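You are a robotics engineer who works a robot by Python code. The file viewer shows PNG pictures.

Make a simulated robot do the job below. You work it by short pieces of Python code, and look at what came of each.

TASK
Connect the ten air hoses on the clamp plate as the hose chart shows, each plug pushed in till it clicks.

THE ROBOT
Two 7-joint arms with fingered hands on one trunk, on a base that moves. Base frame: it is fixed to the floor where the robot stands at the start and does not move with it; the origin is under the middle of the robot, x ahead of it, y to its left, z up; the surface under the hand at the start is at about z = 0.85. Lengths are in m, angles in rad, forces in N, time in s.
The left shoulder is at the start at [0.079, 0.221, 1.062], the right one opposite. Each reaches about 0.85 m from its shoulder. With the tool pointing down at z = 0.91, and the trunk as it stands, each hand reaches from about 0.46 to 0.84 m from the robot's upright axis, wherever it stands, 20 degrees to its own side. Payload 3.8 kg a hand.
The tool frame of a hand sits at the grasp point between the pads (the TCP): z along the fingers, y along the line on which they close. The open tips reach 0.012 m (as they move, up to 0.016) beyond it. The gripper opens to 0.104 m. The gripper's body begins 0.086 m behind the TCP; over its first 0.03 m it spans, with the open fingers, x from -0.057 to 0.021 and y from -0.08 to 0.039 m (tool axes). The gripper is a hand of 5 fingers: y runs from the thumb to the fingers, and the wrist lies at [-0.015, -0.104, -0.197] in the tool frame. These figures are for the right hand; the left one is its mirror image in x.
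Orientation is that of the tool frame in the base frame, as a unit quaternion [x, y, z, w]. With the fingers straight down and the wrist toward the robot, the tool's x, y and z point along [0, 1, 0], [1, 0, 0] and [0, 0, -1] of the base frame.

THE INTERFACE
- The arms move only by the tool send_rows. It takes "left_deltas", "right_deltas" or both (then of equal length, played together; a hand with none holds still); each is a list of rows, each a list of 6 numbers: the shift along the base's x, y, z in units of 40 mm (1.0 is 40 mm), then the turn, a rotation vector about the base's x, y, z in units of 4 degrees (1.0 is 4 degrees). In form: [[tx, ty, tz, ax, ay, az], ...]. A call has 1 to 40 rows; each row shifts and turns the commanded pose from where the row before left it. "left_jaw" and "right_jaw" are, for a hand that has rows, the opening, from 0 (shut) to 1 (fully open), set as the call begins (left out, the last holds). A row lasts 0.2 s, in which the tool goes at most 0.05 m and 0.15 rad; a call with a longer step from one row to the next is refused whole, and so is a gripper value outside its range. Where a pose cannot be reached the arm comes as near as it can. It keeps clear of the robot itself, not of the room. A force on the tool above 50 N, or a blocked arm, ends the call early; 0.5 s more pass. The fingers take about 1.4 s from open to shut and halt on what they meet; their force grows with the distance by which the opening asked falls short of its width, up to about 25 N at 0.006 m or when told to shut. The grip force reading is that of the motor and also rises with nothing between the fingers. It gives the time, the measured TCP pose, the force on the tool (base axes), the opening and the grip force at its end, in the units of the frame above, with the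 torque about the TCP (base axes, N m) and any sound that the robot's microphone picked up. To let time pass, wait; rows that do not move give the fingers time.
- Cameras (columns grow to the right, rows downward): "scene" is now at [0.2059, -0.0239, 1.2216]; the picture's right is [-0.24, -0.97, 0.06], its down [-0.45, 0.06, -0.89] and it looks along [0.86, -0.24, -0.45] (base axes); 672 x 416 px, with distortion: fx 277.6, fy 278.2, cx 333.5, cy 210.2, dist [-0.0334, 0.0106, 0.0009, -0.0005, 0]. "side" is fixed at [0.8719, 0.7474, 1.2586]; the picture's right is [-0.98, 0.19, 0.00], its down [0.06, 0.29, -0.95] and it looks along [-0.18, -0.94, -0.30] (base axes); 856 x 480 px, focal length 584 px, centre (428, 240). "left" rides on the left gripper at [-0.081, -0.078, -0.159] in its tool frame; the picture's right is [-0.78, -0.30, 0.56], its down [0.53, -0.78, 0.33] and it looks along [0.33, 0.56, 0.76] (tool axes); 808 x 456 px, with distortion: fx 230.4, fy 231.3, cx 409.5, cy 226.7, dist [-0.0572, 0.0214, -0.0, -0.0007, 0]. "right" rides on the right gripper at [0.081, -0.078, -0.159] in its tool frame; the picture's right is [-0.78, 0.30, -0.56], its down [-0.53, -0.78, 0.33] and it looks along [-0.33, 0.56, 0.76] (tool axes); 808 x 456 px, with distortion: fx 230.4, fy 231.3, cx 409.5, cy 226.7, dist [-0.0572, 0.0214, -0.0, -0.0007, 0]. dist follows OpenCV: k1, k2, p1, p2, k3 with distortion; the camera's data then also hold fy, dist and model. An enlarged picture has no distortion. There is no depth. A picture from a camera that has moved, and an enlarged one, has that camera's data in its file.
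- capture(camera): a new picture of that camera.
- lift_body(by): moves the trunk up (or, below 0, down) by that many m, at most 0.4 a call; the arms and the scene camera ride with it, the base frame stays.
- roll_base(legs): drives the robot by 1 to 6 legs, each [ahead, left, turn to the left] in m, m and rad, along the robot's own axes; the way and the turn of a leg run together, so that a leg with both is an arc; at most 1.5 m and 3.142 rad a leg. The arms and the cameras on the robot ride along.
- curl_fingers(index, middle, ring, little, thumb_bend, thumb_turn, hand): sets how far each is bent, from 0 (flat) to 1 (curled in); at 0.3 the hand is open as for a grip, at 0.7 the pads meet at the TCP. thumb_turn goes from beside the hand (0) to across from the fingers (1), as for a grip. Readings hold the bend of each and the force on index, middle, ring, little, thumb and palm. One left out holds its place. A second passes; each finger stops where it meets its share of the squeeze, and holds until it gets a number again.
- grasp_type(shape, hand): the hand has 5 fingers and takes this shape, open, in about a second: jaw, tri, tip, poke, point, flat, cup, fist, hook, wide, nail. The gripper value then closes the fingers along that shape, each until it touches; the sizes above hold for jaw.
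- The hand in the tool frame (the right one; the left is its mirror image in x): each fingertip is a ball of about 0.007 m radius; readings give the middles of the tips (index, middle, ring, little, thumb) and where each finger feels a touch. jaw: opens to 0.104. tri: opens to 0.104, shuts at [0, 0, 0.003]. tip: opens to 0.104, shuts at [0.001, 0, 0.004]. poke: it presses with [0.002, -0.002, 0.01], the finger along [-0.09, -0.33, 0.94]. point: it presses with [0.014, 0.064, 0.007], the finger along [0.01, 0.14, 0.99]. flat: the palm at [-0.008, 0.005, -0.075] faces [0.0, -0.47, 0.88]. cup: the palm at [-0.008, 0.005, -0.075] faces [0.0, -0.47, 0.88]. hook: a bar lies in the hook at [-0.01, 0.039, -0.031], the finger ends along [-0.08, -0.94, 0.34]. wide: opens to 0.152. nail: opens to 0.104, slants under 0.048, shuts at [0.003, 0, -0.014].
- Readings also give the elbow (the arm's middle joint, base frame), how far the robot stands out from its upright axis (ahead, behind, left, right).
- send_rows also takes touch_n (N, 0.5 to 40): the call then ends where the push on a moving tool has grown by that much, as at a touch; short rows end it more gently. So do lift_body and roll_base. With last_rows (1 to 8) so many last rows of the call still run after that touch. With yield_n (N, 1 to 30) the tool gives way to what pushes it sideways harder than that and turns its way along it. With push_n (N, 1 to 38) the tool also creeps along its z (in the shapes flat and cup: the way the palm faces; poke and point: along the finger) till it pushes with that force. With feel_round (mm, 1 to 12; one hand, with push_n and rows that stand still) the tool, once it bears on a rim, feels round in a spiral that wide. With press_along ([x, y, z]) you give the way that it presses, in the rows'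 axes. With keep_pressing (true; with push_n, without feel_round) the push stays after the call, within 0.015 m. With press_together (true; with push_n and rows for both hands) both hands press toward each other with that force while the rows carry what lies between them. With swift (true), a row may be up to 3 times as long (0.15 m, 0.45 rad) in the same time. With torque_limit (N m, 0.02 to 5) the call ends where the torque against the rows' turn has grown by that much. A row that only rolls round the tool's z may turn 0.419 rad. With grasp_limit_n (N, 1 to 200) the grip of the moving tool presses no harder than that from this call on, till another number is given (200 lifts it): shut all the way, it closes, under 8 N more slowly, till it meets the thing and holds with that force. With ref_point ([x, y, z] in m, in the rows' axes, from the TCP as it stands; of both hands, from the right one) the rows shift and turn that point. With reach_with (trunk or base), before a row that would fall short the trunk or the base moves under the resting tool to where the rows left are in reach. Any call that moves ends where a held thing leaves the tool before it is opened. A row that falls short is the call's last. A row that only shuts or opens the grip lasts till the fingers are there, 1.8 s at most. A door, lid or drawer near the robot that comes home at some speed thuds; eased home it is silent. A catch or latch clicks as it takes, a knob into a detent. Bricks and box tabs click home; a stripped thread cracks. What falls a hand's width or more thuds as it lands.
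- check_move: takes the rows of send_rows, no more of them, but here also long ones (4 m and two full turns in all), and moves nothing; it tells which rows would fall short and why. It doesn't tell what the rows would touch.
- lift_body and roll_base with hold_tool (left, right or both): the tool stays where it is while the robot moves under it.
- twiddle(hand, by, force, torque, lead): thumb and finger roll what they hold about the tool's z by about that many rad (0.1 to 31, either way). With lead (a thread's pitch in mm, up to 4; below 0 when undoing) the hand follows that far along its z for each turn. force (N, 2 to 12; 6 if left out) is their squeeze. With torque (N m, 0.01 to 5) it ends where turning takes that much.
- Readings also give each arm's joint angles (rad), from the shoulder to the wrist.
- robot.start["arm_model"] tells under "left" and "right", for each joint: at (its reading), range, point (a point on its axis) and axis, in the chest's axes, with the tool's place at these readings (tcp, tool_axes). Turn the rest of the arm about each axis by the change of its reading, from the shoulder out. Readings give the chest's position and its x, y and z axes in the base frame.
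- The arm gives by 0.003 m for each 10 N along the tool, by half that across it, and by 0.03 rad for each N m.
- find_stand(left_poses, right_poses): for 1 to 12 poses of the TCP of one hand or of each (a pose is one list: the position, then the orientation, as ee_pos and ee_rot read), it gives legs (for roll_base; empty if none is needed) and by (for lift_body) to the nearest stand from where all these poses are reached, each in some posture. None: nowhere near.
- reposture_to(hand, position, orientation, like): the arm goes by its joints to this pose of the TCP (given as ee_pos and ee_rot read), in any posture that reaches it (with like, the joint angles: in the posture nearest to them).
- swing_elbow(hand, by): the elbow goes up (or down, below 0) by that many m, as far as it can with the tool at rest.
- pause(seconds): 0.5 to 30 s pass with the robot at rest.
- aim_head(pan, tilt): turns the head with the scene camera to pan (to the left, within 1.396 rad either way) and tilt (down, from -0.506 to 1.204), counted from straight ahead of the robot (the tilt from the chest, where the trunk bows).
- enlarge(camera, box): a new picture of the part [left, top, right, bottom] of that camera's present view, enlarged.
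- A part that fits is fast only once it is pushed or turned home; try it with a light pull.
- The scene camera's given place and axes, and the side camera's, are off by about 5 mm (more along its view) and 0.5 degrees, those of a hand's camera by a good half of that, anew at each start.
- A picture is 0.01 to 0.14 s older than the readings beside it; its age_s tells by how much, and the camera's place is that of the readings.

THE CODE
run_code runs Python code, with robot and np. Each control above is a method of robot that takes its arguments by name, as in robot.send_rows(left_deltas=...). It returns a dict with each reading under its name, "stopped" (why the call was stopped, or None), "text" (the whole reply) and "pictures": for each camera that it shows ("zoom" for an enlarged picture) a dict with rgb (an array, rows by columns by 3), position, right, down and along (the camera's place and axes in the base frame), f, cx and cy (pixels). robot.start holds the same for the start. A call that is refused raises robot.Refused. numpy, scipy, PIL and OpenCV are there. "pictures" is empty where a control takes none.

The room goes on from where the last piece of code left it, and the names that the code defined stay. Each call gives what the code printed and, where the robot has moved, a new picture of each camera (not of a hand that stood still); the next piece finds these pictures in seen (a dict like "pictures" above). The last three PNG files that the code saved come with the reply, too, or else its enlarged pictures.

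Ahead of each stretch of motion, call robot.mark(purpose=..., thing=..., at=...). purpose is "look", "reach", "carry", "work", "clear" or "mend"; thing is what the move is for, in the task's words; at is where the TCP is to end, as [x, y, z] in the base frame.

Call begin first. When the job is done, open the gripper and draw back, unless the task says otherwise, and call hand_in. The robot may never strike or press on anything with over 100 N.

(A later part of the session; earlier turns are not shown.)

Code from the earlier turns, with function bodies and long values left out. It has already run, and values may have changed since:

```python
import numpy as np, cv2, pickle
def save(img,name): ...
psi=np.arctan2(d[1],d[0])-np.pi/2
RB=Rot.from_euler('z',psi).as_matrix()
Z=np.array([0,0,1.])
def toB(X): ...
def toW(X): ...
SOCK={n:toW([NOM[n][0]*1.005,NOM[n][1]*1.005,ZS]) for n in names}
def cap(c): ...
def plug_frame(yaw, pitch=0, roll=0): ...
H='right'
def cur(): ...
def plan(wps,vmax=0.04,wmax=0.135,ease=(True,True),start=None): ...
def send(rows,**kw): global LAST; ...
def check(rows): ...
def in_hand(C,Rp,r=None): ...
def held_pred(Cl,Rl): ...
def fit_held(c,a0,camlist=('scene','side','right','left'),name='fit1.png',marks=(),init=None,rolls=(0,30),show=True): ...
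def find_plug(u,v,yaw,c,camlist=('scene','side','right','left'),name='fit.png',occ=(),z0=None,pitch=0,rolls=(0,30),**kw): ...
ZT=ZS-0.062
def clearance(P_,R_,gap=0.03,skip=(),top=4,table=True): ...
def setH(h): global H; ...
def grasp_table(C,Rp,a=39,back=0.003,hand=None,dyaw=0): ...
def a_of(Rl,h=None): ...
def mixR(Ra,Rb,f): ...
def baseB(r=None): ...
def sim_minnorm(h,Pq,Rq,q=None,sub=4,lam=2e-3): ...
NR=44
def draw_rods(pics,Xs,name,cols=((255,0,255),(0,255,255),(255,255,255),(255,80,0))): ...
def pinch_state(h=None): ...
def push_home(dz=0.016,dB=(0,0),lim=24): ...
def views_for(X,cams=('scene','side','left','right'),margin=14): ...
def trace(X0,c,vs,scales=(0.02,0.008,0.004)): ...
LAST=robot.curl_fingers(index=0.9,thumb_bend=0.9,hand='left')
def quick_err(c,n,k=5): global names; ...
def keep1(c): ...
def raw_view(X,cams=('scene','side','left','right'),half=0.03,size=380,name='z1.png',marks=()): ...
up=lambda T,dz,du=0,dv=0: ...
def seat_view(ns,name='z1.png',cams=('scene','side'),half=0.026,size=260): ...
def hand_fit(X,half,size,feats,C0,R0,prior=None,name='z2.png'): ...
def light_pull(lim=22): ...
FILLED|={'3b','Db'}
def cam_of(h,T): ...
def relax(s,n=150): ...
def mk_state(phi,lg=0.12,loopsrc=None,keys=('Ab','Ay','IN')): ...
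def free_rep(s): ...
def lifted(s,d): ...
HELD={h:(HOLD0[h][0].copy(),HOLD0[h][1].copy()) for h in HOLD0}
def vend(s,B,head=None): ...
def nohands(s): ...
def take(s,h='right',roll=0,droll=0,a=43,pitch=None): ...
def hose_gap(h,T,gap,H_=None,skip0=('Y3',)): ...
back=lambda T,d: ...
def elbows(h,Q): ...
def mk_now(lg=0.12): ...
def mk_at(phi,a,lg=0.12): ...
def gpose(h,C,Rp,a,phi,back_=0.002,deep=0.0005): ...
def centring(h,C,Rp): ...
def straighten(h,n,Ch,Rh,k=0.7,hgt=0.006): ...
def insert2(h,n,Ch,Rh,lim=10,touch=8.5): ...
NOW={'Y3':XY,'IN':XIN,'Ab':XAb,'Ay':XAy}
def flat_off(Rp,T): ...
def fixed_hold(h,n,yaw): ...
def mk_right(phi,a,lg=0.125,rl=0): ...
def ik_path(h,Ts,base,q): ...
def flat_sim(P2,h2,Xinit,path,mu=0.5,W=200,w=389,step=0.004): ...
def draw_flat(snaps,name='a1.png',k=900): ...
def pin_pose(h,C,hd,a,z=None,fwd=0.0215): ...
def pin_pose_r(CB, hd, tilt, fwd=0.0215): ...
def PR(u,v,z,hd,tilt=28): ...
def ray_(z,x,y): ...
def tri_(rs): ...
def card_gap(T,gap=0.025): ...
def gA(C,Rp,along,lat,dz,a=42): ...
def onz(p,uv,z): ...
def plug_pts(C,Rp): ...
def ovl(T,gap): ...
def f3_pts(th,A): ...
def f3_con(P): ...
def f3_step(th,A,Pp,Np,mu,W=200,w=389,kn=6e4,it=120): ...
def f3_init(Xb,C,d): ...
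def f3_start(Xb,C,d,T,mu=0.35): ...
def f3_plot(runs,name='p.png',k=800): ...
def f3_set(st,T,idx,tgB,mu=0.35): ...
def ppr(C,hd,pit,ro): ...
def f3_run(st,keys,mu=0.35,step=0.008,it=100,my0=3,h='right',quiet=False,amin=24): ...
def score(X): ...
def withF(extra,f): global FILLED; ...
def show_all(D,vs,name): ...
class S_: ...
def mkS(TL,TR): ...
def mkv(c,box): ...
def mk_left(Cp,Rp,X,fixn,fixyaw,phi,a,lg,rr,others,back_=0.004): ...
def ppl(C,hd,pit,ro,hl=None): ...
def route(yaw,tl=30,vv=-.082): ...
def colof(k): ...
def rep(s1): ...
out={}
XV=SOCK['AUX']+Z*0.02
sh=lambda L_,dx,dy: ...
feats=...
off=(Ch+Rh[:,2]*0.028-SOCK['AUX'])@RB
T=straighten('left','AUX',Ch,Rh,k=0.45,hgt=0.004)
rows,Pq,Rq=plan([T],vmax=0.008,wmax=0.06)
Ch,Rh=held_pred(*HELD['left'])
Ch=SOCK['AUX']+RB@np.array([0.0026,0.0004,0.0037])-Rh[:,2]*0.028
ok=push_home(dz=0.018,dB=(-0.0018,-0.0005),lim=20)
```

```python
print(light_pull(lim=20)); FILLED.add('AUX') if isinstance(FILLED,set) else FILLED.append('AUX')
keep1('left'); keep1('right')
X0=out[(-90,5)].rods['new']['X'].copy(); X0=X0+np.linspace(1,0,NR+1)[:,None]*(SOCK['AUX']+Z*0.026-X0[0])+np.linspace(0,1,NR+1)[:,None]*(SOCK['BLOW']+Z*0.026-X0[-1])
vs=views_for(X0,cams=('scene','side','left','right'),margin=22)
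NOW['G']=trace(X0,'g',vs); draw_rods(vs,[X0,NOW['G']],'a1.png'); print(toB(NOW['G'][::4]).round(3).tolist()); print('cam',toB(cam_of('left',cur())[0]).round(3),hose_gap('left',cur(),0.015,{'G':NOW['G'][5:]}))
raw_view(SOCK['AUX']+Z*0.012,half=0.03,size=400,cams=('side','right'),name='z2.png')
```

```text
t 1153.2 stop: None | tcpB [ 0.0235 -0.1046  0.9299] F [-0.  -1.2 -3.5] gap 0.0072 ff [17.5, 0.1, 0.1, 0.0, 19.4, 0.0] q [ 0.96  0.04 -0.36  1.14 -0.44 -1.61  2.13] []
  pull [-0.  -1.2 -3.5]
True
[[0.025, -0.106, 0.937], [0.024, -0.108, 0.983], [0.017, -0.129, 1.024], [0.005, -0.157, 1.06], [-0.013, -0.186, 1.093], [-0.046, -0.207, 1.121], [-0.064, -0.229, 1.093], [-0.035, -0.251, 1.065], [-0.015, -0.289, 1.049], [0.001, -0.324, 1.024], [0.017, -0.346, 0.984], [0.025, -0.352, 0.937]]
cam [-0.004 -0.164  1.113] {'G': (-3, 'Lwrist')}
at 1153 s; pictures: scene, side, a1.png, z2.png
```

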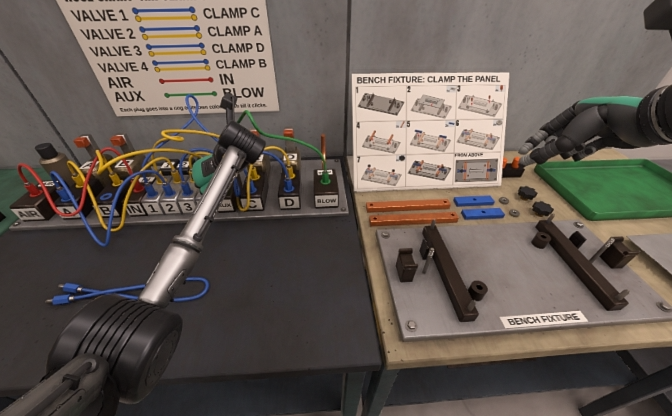

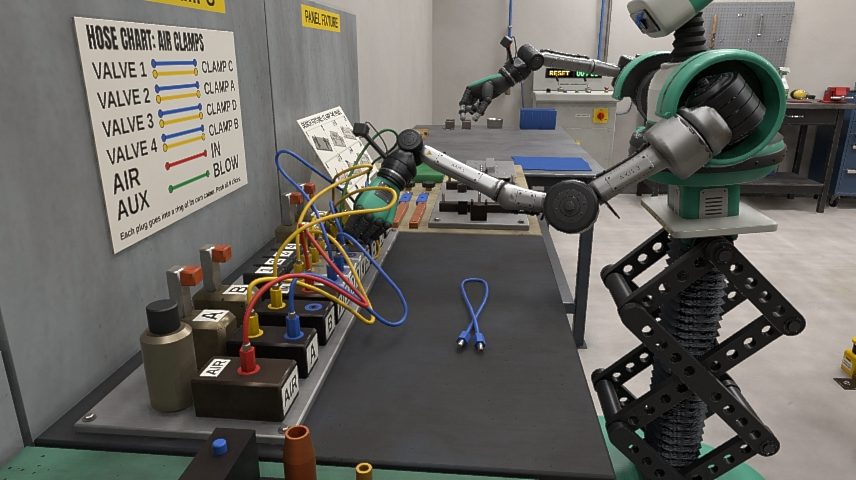

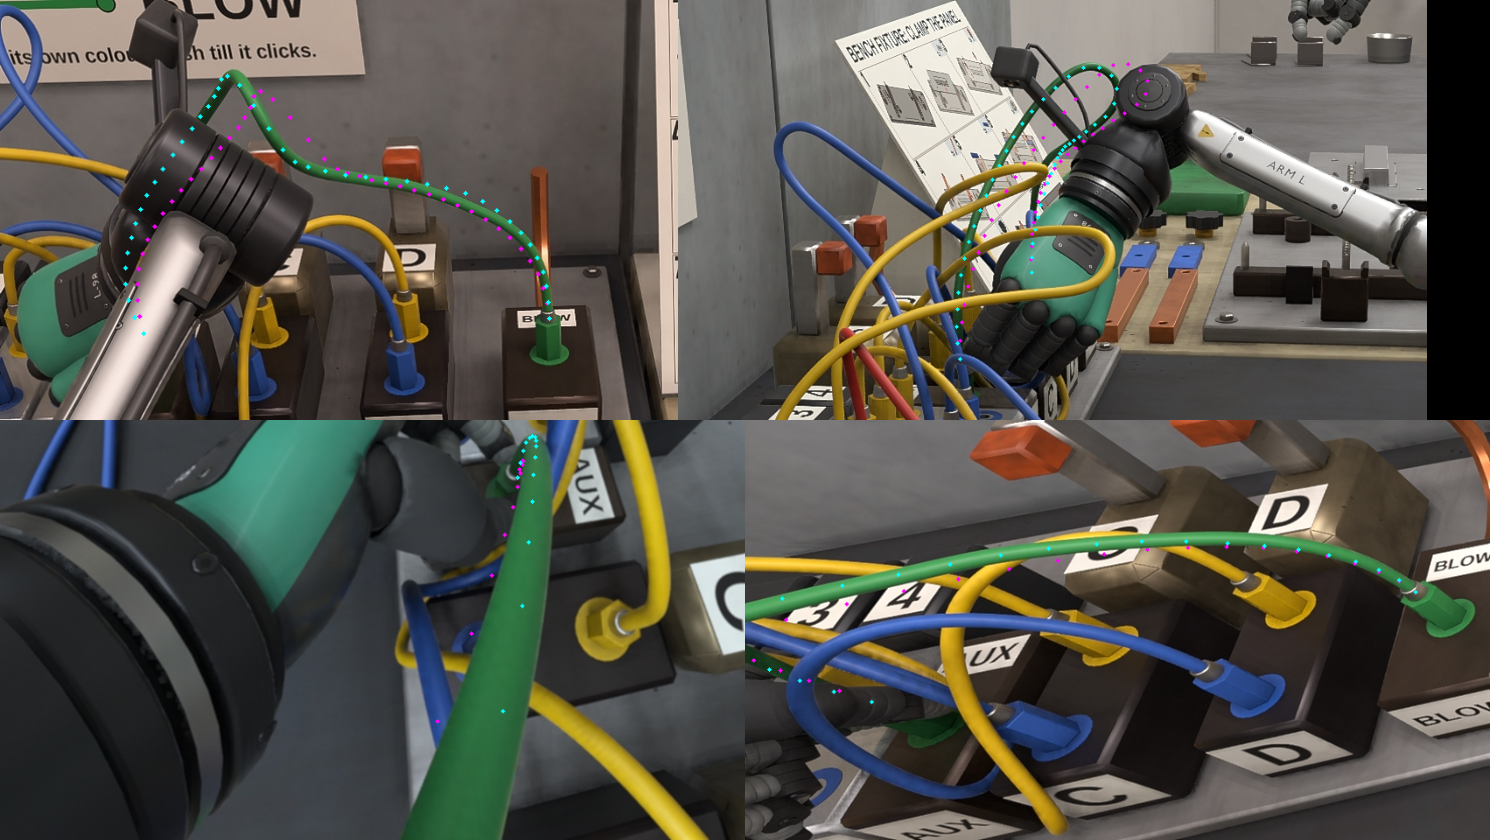

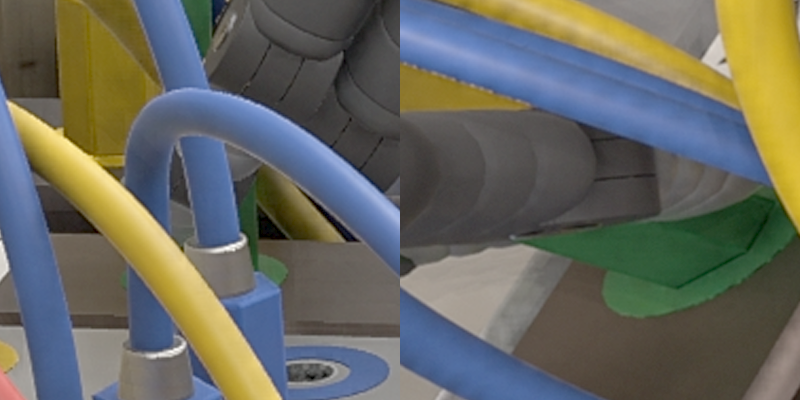

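```python
setH('left'); T0=cur()
C2_,R2_=find_plug(-.241,.15,96,'b',camlist=('scene','side'),name='a1.png',rolls=(0,)); C1_,R1_=find_plug(-.2175,.1465,80,'b',camlist=('scene','side'),name='a2.png',rolls=(0,))
def flatplug(C,Rp):
    b=toB(C); d=Rp[:,2]@RB; return toW([b[0],b[1],ZT+.0075]),plug_frame(psi+np.arctan2(d[1],d[0]),0,0)
def gL(C,Rp,along,lat,dz,a=42):
    """lat>0: toward the index side"""
    T=grasp_table(C,Rp,a=a,back=-along,hand='left'); d=Rp[:,2]*[1,1,0]; d/=np.linalg.norm(d); r_=np.cross(d,Z); return T[0]+r_*lat+Z*dz,T[1]
Cp2,Rp2=flatplug(C2_,R2_)
hvB=gL(Cp2,Rp2,0.0235,-0.0035,0.016,58)
b1=back(T0,0.018); w=[b1,up(b1,0.012,-0.03,0.012),up(b1,0.025,-0.085,0.03),(toW([-.165,-.01,.975]),mixR(T0[1],hvB[1],0.3)),(toW([-.24,.12,.925]),mixR(T0[1],hvB[1],0.85)),hvB]
rowsW,Pq,Rq=plan(w,vmax=0.036); check(rowsW)
for P_,R_ in zip(Pq,Rq): print(toB(P_).round(3),{k:v for k,v in hose_gap('left',(P_,R_),0.022,skip0=()).items() if v[0]<15},clearance(P_,R_,0.022,top=1))
qq=sim_minnorm('left',Pq,Rq); print(qq[::3].round(2),qq[-1].round(2))
```

```text
plug [-0.2409  0.1498  0.8564] yaw 95.8 pitch -0.1 roll -1.5 [122, 54] [-0. -0.  0. -0.] 0.49
plug [-0.2177  0.1462  0.8573] yaw 79.7 pitch 4.9 roll 1.0 [111, 54] [-0.   0.1 -0.1 -0.1] 0.38
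21 rows: every row is in reach
left fingertips at the last pose, as now bent (base frame): [[0.662, 0.013, 0.875], [0.645, -0.008, 0.934], [0.645, 0.002, 0.949], [0.646, 0.01, 0.959], [0.64, 0.021, 0.878]]
[ 0.014 -0.104  0.942] {'3b': (-10, 'Lth'), '3y': (-3, 'Lth'), 'G': (2, 'Lwrist'), '1b': (11, 'Lth')} [(0.0013, 'plugAUX', 'thT')]
[-0.009 -0.096  0.953] {'3b': (5, 'Lth'), '3y': (0, 'Lth')} [(0.0159, 'plugAUX', 'thT')]
[-0.04  -0.085  0.963] {} [(0.0415, 'valves', 'idxT')]
[-0.073 -0.074  0.969] {} [(0.0632, 'valves', 'idxT')]
[-0.091 -0.065  0.971] {} [(0.0777, 'valves', 'idxT')]
[-0.111 -0.053  0.973] {} [(0.094, 'valves', 'idxT')]
[-0.132 -0.039  0.974] {} [(0.1109, 'valves', 'idxT')]
[-0.15  -0.024  0.975] {} [(0.1136, 'table', 'thT')]
[-0.166 -0.008  0.975] {} [(0.1131, 'table', 'thT')]
[-0.177  0.004  0.973] {} [(0.1109, 'table', 'thT')]
[-0.189  0.019  0.97 ] {} [(0.1069, 'table', 'thT')]
[-0.2    0.035  0.965] {} [(0.1016, 'table', 'thT')]
[-0.21   0.052  0.959] {} [(0.0952, 'table', 'thT')]
[-0.22   0.069  0.951] {} [(0.0881, 'table', 'thT')]
[-0.228  0.086  0.944] {} [(0.0808, 'table', 'thT')]
[-0.234  0.101  0.936] {} [(0.0734, 'table', 'thT')]
[-0.239  0.115  0.928] {} [(0.0664, 'table', 'thT')]
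[-0.242  0.133  0.916] {} [(0.0553, 'table', 'thT')]
[-0.245  0.153  0.898] {} [(0.0381, 'table', 'thT')]
[-0.246  0.166  0.884] {} [(0.0247, 'table', 'idxT')]
[-0.247  0.171  0.877] {} [(0.017, 'table', 'idxT')]
[[ 0.94  0.06 -0.36  1.22 -0.43 -1.66  2.1 ]
 [ 0.71  0.18 -0.32  1.72 -0.42 -1.88  1.98]
 [ 0.59  0.38 -0.29  1.99 -0.28 -1.95  1.63]
 [ 0.46  0.59 -0.2   2.15 -0.09 -1.93  1.32]
 [ 0.27  0.79 -0.06  2.22  0.11 -1.8   1.03]
 [ 0.02  0.96  0.13  2.23  0.27 -1.6   0.75]
 [-0.23  1.05  0.27  2.14  0.35 -1.35  0.44]] [-0.28  1.08  0.27  2.08  0.35 -1.25  0.34]
at 1153 s; pictures: scene, side, a1.png, a2.png
```

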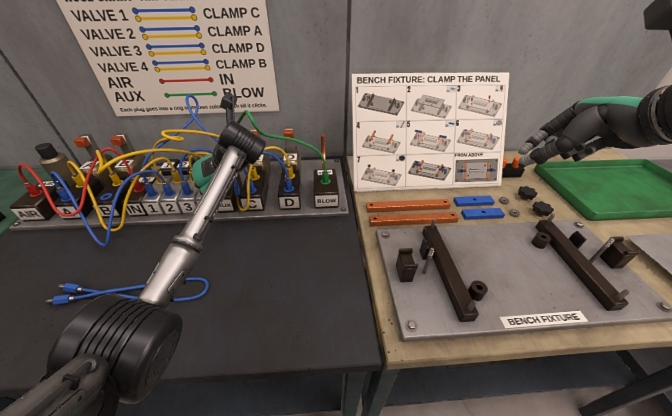

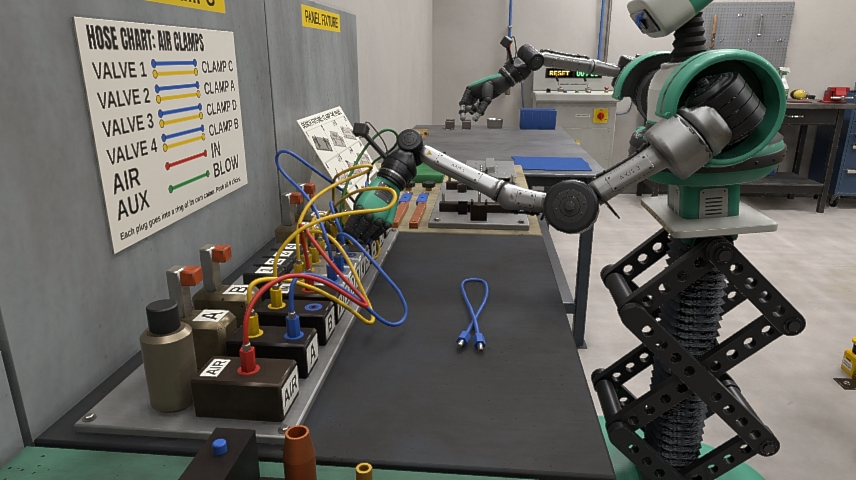

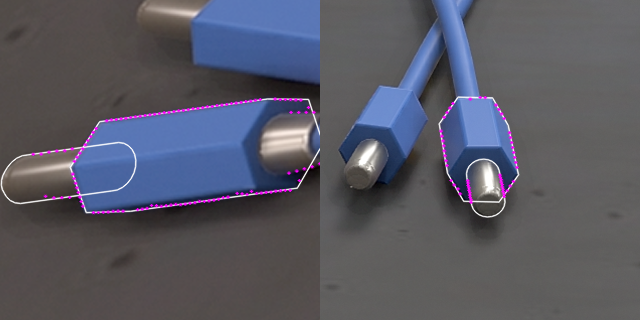

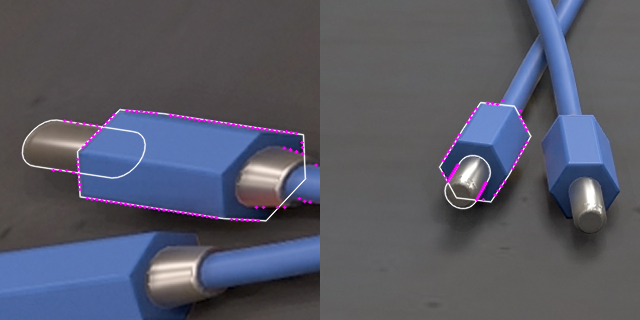

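```python
robot.mark(purpose='clear',thing='green hose plug in AUX',at=w[2][0].tolist())
send([[0]*6]*2,jaw=0.205,grasp_limit_n=200)
send(rowsW[:3],touch_n=7)
raw_view(SOCK['AUX']+Z*0.05,half=0.10,size=560,cams=('side','left','right'),name='z2.png')
```

```text
t 1154.9 stop: None | tcpB [ 0.0233 -0.1045  0.9304] F [ 0.  -0.1 -1.3] gap 0.0247 ff [0.1, 0.0, 0.0, 0.1, 0.0, 0.1] q [ 0.95  0.04 -0.36  1.15 -0.44 -1.61  2.13] []
t 1158.5 stop: None | tcpB [-0.0401 -0.0843  0.967 ] F [ 0.5 -0.4  1.4] gap 0.0219 ff [0.0, 0.0, 0.0, 0.0, 0.1, 0.1] q [ 0.79  0.13 -0.33  1.56 -0.44 -1.81  2.  ] []
at 1159 s; pictures: scene, left, side, z2.png
```

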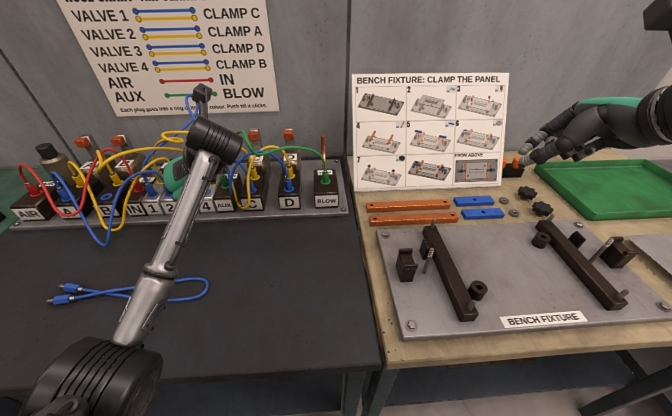

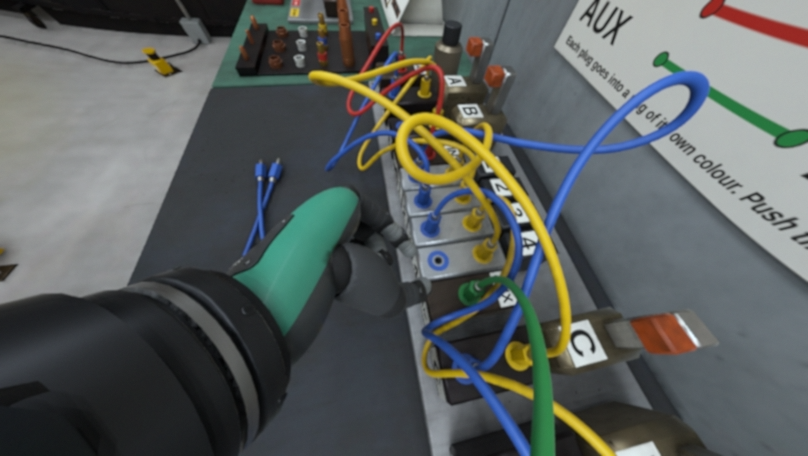

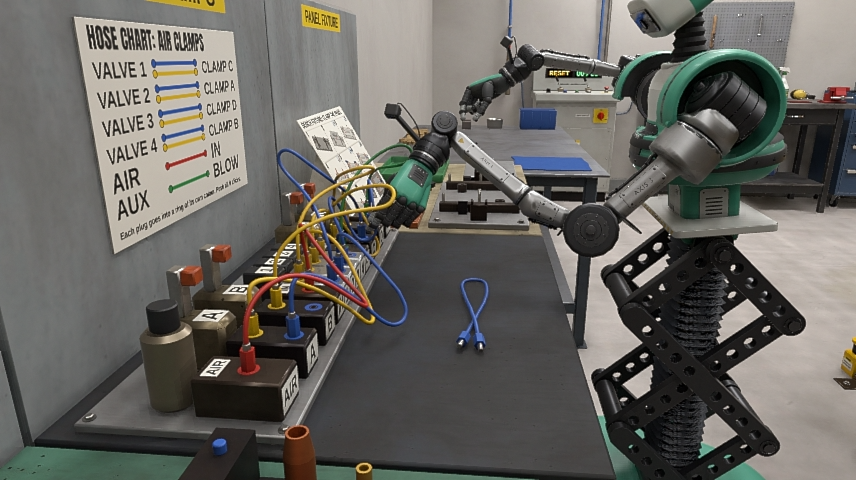

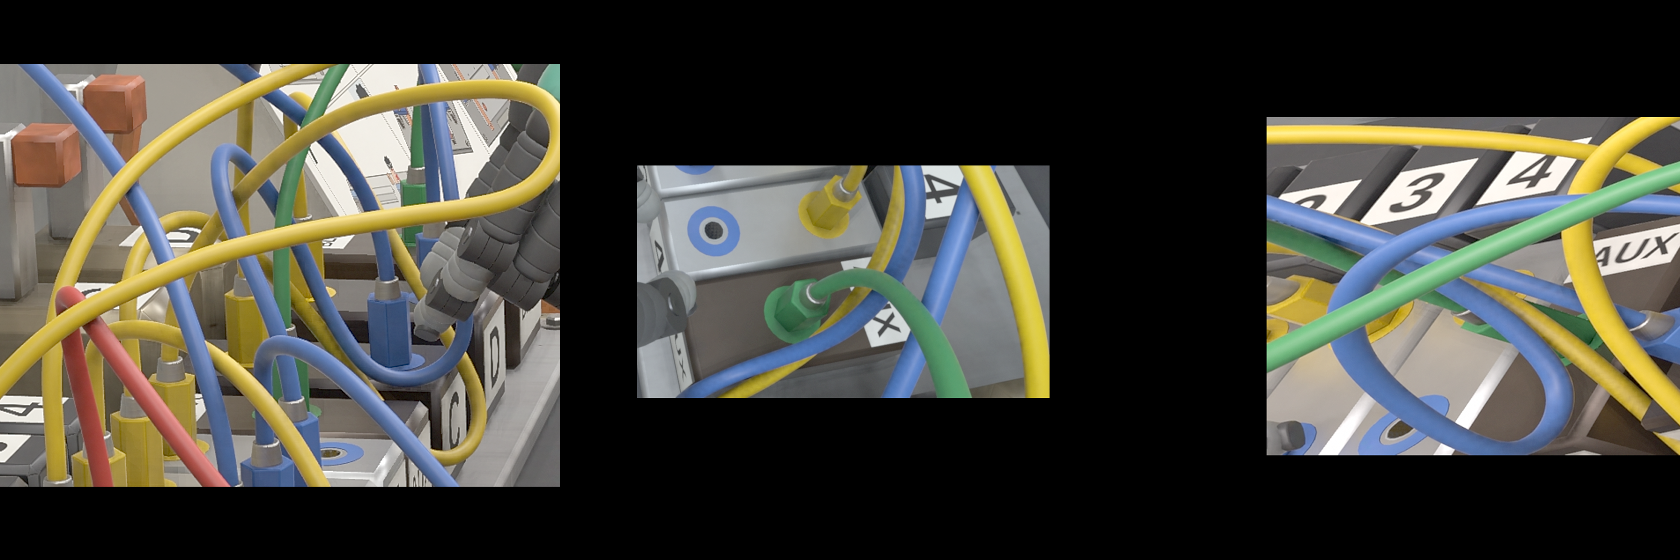

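```python
import time, inspect
print(np.round(np.array(rowsW),2))
print(hvB)
print(Cp2,Rp2,C1_,R1_)
```

```text
[[-0.22  0.07  0.31  0.    0.    0.  ]
 [-0.5   0.37  0.27  0.    0.    0.  ]
 [-0.68  0.48  0.24  0.    0.    0.  ]
 [-0.69  0.49  0.16  0.    0.    0.  ]
 [-0.39  0.35  0.05  1.07  0.61 -1.29]
 [-0.4   0.42  0.04  1.05  0.6  -1.27]
 [-0.38  0.47  0.03  1.03  0.59 -1.25]
 [-0.35  0.5   0.02  1.03  0.59 -1.25]
 [-0.28  0.49  0.01  1.05  0.6  -1.27]
 [-0.17  0.39 -0.04  1.09  0.62 -1.32]
 [-0.16  0.43 -0.09  1.08  0.62 -1.31]
 [-0.15  0.46 -0.13  1.08  0.61 -1.3 ]
 [-0.13  0.48 -0.16  1.07  0.61 -1.3 ]
 [-0.11  0.47 -0.18  1.07  0.61 -1.3 ]
 [-0.08  0.45 -0.19  1.08  0.62 -1.31]
 [-0.05  0.42 -0.2   1.09  0.62 -1.32]
 [-0.01  0.36 -0.19  1.1   0.63 -1.33]
 [ 0.05  0.46 -0.3   1.02  0.58 -1.24]
 [ 0.07  0.52 -0.45  0.97  0.55 -1.18]
 [ 0.06  0.31 -0.35  0.69  0.4  -0.84]
 [ 0.03  0.13 -0.19  0.35  0.2  -0.43]]
(array([0.6523, 0.0154, 0.8768]), array([[ 0.1546,  0.9832,  0.0966],
       [ 0.8338, -0.1823,  0.521 ],
       [ 0.5299,  0.    , -0.848 ]]))
[ 0.6517 -0.0068  0.8563] [[-0.9832  0.      0.1823]
 [ 0.1823  0.      0.9832]
 [ 0.      1.      0.    ]] [ 0.673  -0.0168  0.8573] [[-0.8947 -0.0228  0.446 ]
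 [ 0.4462 -0.0837  0.891 ]
 [ 0.017   0.9962  0.0851]]
at 1159 s; pictures: none, as the robot has not moved
```

```python
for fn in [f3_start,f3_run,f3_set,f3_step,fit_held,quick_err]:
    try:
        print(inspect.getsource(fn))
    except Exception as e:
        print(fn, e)
show_all()
```

```text
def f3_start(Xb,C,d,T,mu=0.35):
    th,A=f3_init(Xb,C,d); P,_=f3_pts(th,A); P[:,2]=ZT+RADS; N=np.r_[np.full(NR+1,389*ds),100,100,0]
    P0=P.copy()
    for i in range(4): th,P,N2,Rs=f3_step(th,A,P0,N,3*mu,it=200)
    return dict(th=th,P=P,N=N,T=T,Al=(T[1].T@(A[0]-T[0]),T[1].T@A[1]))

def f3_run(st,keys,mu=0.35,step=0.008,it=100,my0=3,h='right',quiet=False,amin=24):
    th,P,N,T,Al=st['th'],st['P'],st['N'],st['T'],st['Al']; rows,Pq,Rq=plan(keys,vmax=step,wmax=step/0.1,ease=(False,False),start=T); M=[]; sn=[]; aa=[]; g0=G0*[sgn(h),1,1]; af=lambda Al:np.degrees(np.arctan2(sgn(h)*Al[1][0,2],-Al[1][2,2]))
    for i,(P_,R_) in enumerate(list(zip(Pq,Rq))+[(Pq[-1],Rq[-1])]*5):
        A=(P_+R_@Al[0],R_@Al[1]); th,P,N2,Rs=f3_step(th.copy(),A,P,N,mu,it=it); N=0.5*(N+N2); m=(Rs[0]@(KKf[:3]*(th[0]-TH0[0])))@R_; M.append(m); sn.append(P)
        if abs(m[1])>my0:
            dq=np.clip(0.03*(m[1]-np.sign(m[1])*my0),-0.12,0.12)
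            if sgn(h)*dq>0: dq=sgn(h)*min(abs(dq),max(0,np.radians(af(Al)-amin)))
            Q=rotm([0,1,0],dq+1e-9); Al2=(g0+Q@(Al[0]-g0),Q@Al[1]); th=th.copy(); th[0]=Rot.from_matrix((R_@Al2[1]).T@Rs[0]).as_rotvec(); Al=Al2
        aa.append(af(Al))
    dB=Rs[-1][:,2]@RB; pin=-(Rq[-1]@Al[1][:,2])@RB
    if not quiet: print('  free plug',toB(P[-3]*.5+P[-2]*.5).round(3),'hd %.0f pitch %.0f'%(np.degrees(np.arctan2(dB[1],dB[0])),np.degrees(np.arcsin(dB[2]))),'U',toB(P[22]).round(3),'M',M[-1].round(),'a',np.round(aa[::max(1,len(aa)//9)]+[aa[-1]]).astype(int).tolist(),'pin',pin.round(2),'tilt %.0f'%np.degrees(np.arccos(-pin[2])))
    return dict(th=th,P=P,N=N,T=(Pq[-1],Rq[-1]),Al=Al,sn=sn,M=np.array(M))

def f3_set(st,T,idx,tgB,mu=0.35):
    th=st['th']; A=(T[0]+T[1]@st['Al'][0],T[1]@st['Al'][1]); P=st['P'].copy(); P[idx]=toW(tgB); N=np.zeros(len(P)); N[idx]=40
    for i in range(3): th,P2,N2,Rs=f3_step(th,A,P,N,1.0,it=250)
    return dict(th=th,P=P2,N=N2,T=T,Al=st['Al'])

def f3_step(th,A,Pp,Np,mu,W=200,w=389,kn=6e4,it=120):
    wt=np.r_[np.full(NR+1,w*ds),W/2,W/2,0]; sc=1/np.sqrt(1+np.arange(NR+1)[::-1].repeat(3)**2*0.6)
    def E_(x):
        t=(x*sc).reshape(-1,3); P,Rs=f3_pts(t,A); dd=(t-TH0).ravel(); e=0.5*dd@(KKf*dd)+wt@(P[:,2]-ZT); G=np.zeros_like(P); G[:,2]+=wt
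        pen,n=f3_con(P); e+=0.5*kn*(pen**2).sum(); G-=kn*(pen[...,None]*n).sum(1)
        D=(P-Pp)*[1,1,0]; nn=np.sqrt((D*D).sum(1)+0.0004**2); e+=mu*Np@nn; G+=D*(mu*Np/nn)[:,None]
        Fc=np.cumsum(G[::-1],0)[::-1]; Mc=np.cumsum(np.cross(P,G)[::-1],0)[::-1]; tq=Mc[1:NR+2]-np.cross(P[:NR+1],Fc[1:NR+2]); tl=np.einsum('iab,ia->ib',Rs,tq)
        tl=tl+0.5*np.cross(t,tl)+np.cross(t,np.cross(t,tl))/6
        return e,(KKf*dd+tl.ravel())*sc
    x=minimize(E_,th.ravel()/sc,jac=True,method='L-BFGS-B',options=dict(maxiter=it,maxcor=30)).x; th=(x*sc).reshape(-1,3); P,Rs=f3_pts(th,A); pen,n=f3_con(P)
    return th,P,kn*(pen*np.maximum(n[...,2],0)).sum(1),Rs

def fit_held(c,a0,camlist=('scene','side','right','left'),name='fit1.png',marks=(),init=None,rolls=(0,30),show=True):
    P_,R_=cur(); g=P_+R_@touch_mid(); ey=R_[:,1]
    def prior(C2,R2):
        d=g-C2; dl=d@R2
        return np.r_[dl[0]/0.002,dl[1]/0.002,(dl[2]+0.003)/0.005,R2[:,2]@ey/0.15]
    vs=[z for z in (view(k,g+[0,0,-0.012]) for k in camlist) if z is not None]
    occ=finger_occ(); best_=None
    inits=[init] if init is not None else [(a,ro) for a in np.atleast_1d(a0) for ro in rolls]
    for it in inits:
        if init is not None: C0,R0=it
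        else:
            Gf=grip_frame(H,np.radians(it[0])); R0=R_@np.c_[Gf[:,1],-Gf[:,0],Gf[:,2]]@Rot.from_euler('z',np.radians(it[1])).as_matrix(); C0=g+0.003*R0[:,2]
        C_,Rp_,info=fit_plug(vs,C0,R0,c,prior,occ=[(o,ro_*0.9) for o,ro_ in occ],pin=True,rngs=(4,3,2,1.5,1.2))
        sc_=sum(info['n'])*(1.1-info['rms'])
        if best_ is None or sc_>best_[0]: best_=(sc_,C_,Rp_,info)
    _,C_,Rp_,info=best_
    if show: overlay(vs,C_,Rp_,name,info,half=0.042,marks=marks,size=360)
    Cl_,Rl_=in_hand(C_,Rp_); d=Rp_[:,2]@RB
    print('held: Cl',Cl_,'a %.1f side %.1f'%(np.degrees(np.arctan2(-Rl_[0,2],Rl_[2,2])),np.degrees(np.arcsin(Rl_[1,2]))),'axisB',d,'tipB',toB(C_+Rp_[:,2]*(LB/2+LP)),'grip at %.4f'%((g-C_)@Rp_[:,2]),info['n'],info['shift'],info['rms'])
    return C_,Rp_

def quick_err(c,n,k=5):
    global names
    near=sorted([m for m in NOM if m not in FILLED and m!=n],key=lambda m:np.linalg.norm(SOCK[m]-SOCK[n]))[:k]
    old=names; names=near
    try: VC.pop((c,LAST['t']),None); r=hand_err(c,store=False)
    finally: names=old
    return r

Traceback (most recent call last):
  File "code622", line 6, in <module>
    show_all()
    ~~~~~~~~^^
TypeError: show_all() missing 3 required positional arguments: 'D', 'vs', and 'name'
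at 1159 s; pictures: none, as the robot has not moved
```

```python
a=cap('scene')['rgb']; b=cap('side')['rgb']; c=cap('left')['rgb']; d=cap('right')['rgb']
save(cv2.resize(a,None,fx=1.6,fy=1.6),'s1.png'); save(cv2.resize(b,None,fx=1.4,fy=1.4),'s2.png'); save(np.vstack([c,d]),'s3.png')
print(H, toB(cur()[0]), baseB())
```

```text
left [-0.0401 -0.0843  0.967 ] [-0.6832 -0.326  -0.7726]
at 1159 s; pictures: s1.png, s2.png, s3.png
```

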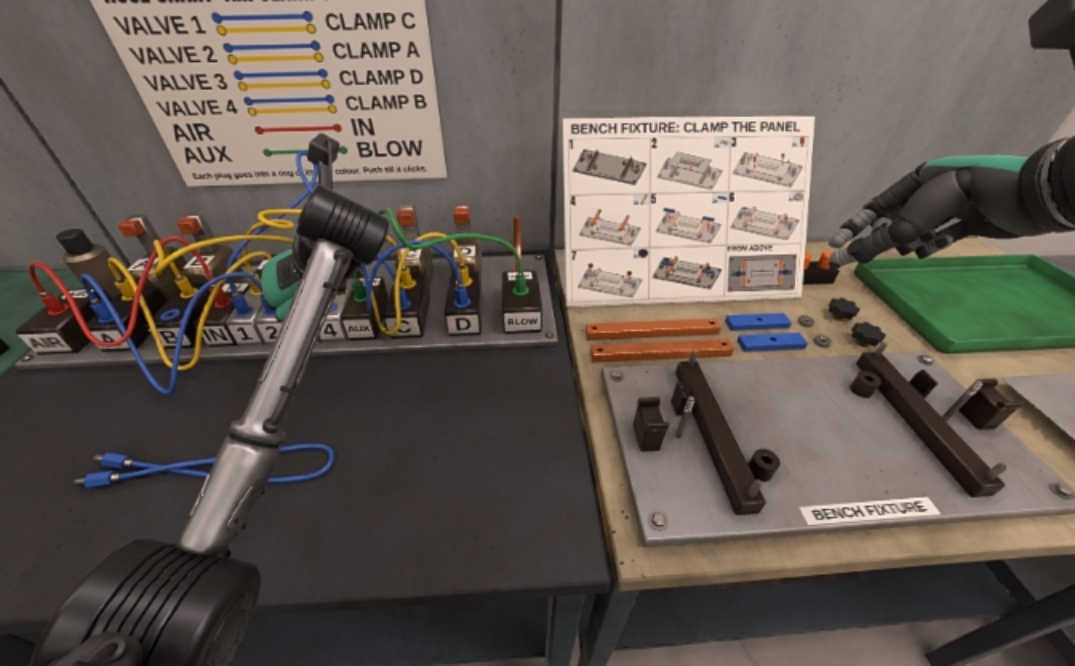

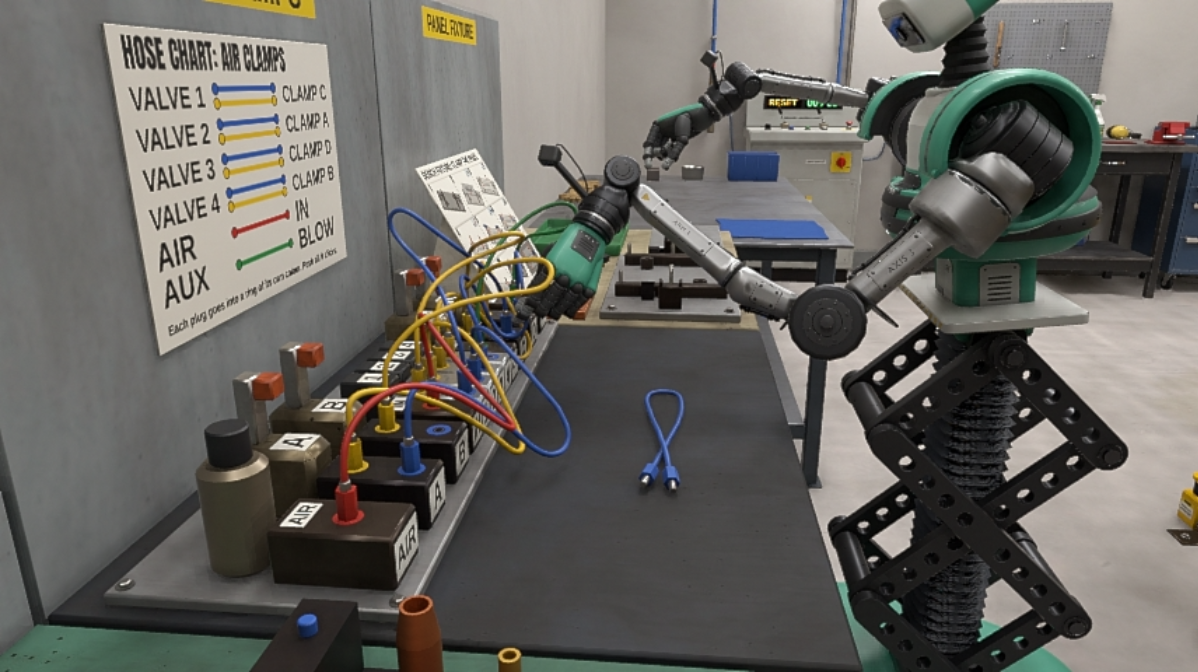

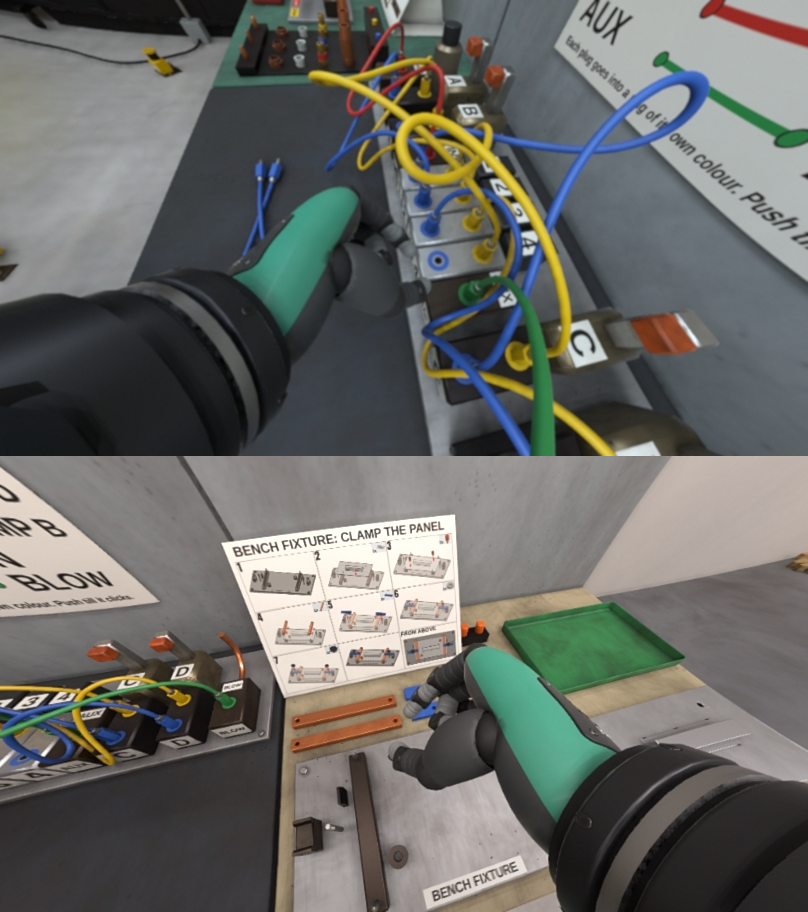

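```python
setH('left')
robot.mark(purpose='reach',thing='blue hose for valve 4 and clamp B',at=[float(x) for x in hvB[0]])
r=send(rowsW[3:8],touch_n=7)
print(toB(cur()[0]))
```

```text
t 1164.0 stop: None | tcpB [-0.1507 -0.0228  0.9765] F [ 0.7  0.3 -0.3] gap 0.0219 ff [0.0, 0.0, 0.1, 0.0, 0.1, 0.1] q [ 0.55  0.46 -0.27  2.06 -0.22 -1.96  1.52] []
[-0.1507 -0.0228  0.9765]
at 1164 s; pictures: scene, left, side
```

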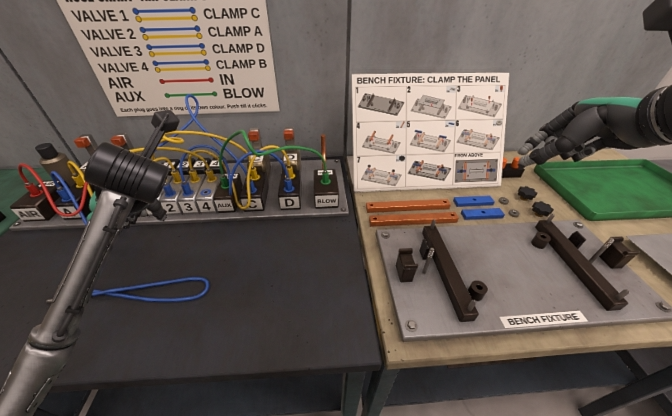

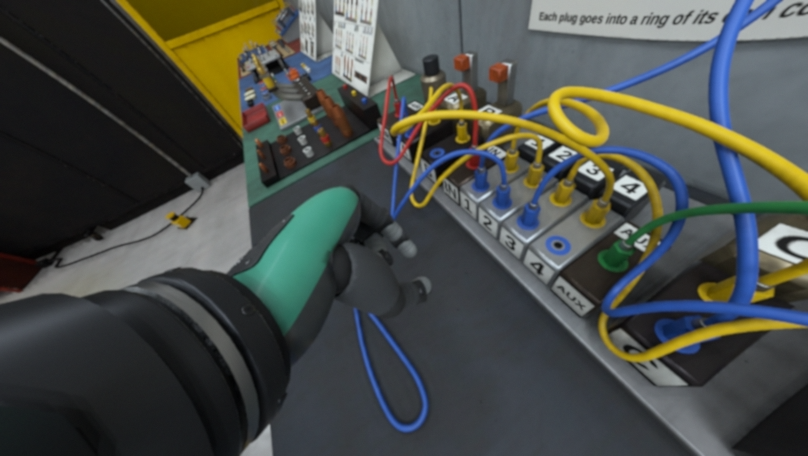

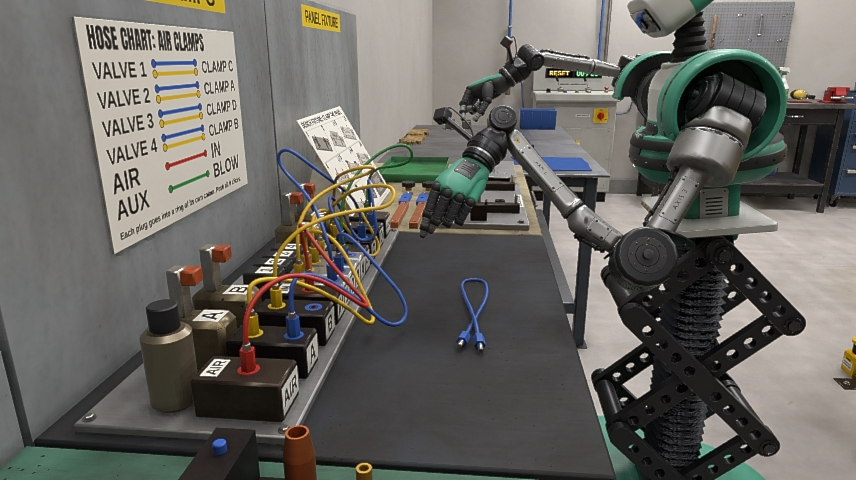

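```python
keep1('left'); keep1('right')
allX=np.vstack([NOW[k] for k in ('G','3b','3y','1y','1b')])
vs=views_for(allX)
print([v['cam'] for v in vs], {k:len(v) for k,v in NOW.items()})
show_all(NOW,vs,'p.png')
seat_view(['3b','4y','4b','AUX','BLOW'],cams=('scene','left'))
```

```text
['scene', 'side', 'left', 'right'] {'Y3': 45, 'IN': 45, 'Ab': 45, 'Ay': 45, '3b': 45, '3y': 45, '1y': 45, 'G': 45, '1b': 45}
at 1164 s; pictures: p.png, z1.png
```

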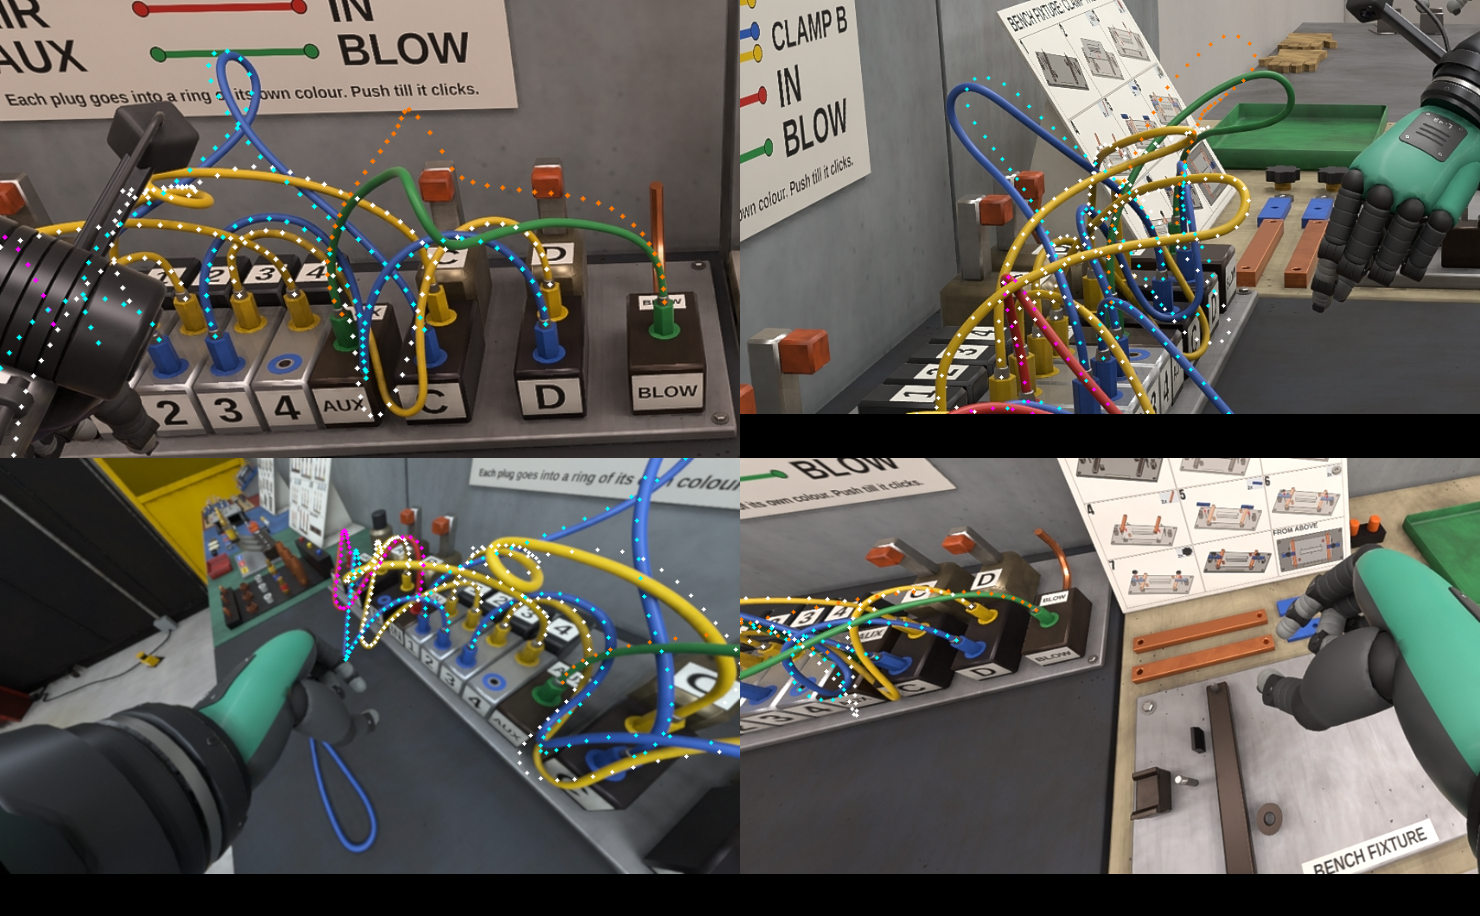

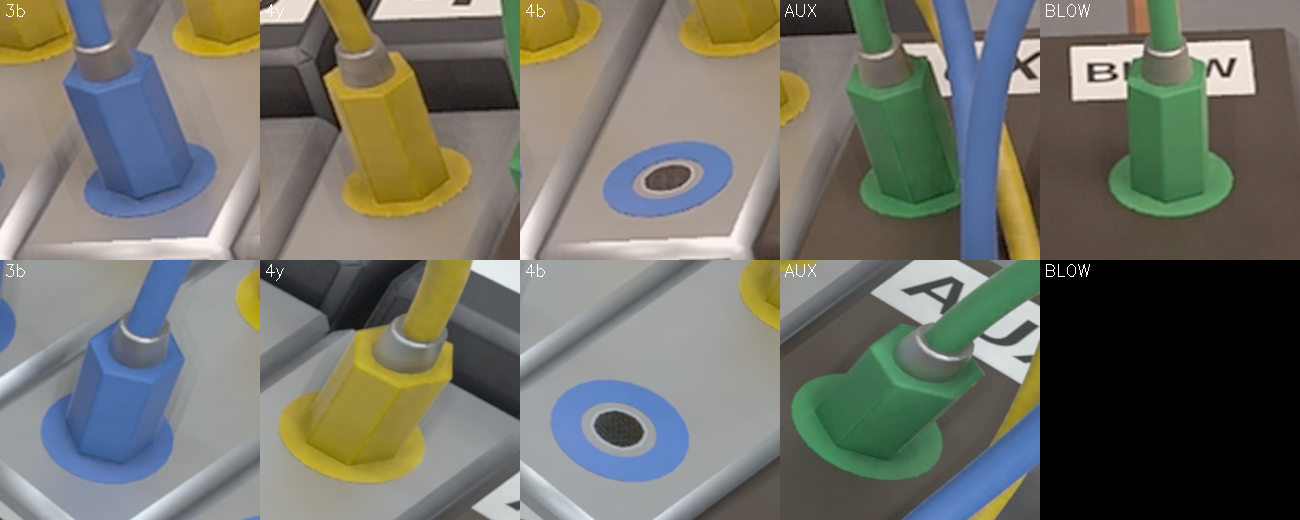

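```python
print(toB(NOW['G'])[::4].round(3))
G0_=NOW['G'].copy()
s_=np.linspace(0,1,45); w_=np.sin(np.pi*s_)**1.5
Gi=toW(toB(G0_)+np.outer(w_,[-0.03,0,-0.035]))
Gn=trace(Gi,'g',vs,scales=(0.03,0.015,0.008,0.004))
new={'G':Gn}
for k in ('3b','3y','1b','1y'):
    new[k]=trace(NOW[k],k[1],vs,scales=(0.012,0.006,0.004))
show_all(new,vs,'p.png')
print(toB(Gn)[::4].round(3))
```

```text
[[ 0.025 -0.106  0.937]
 [ 0.024 -0.108  0.983]
 [ 0.017 -0.129  1.024]
 [ 0.005 -0.157  1.06 ]
 [-0.013 -0.186  1.093]
 [-0.046 -0.207  1.121]
 [-0.064 -0.229  1.093]
 [-0.035 -0.251  1.065]
 [-0.015 -0.289  1.049]
 [ 0.001 -0.324  1.024]
 [ 0.017 -0.346  0.984]
 [ 0.025 -0.352  0.937]]
[[ 0.025 -0.106  0.937]
 [ 0.023 -0.11   0.982]
 [ 0.013 -0.131  1.022]
 [-0.009 -0.156  1.054]
 [-0.036 -0.185  1.079]
 [-0.075 -0.205  1.094]
 [-0.097 -0.236  1.07 ]
 [-0.066 -0.264  1.055]
 [-0.032 -0.29   1.04 ]
 [-0.007 -0.322  1.019]
 [ 0.016 -0.345  0.985]
 [ 0.025 -0.352  0.937]]
at 1164 s; pictures: p.png
```

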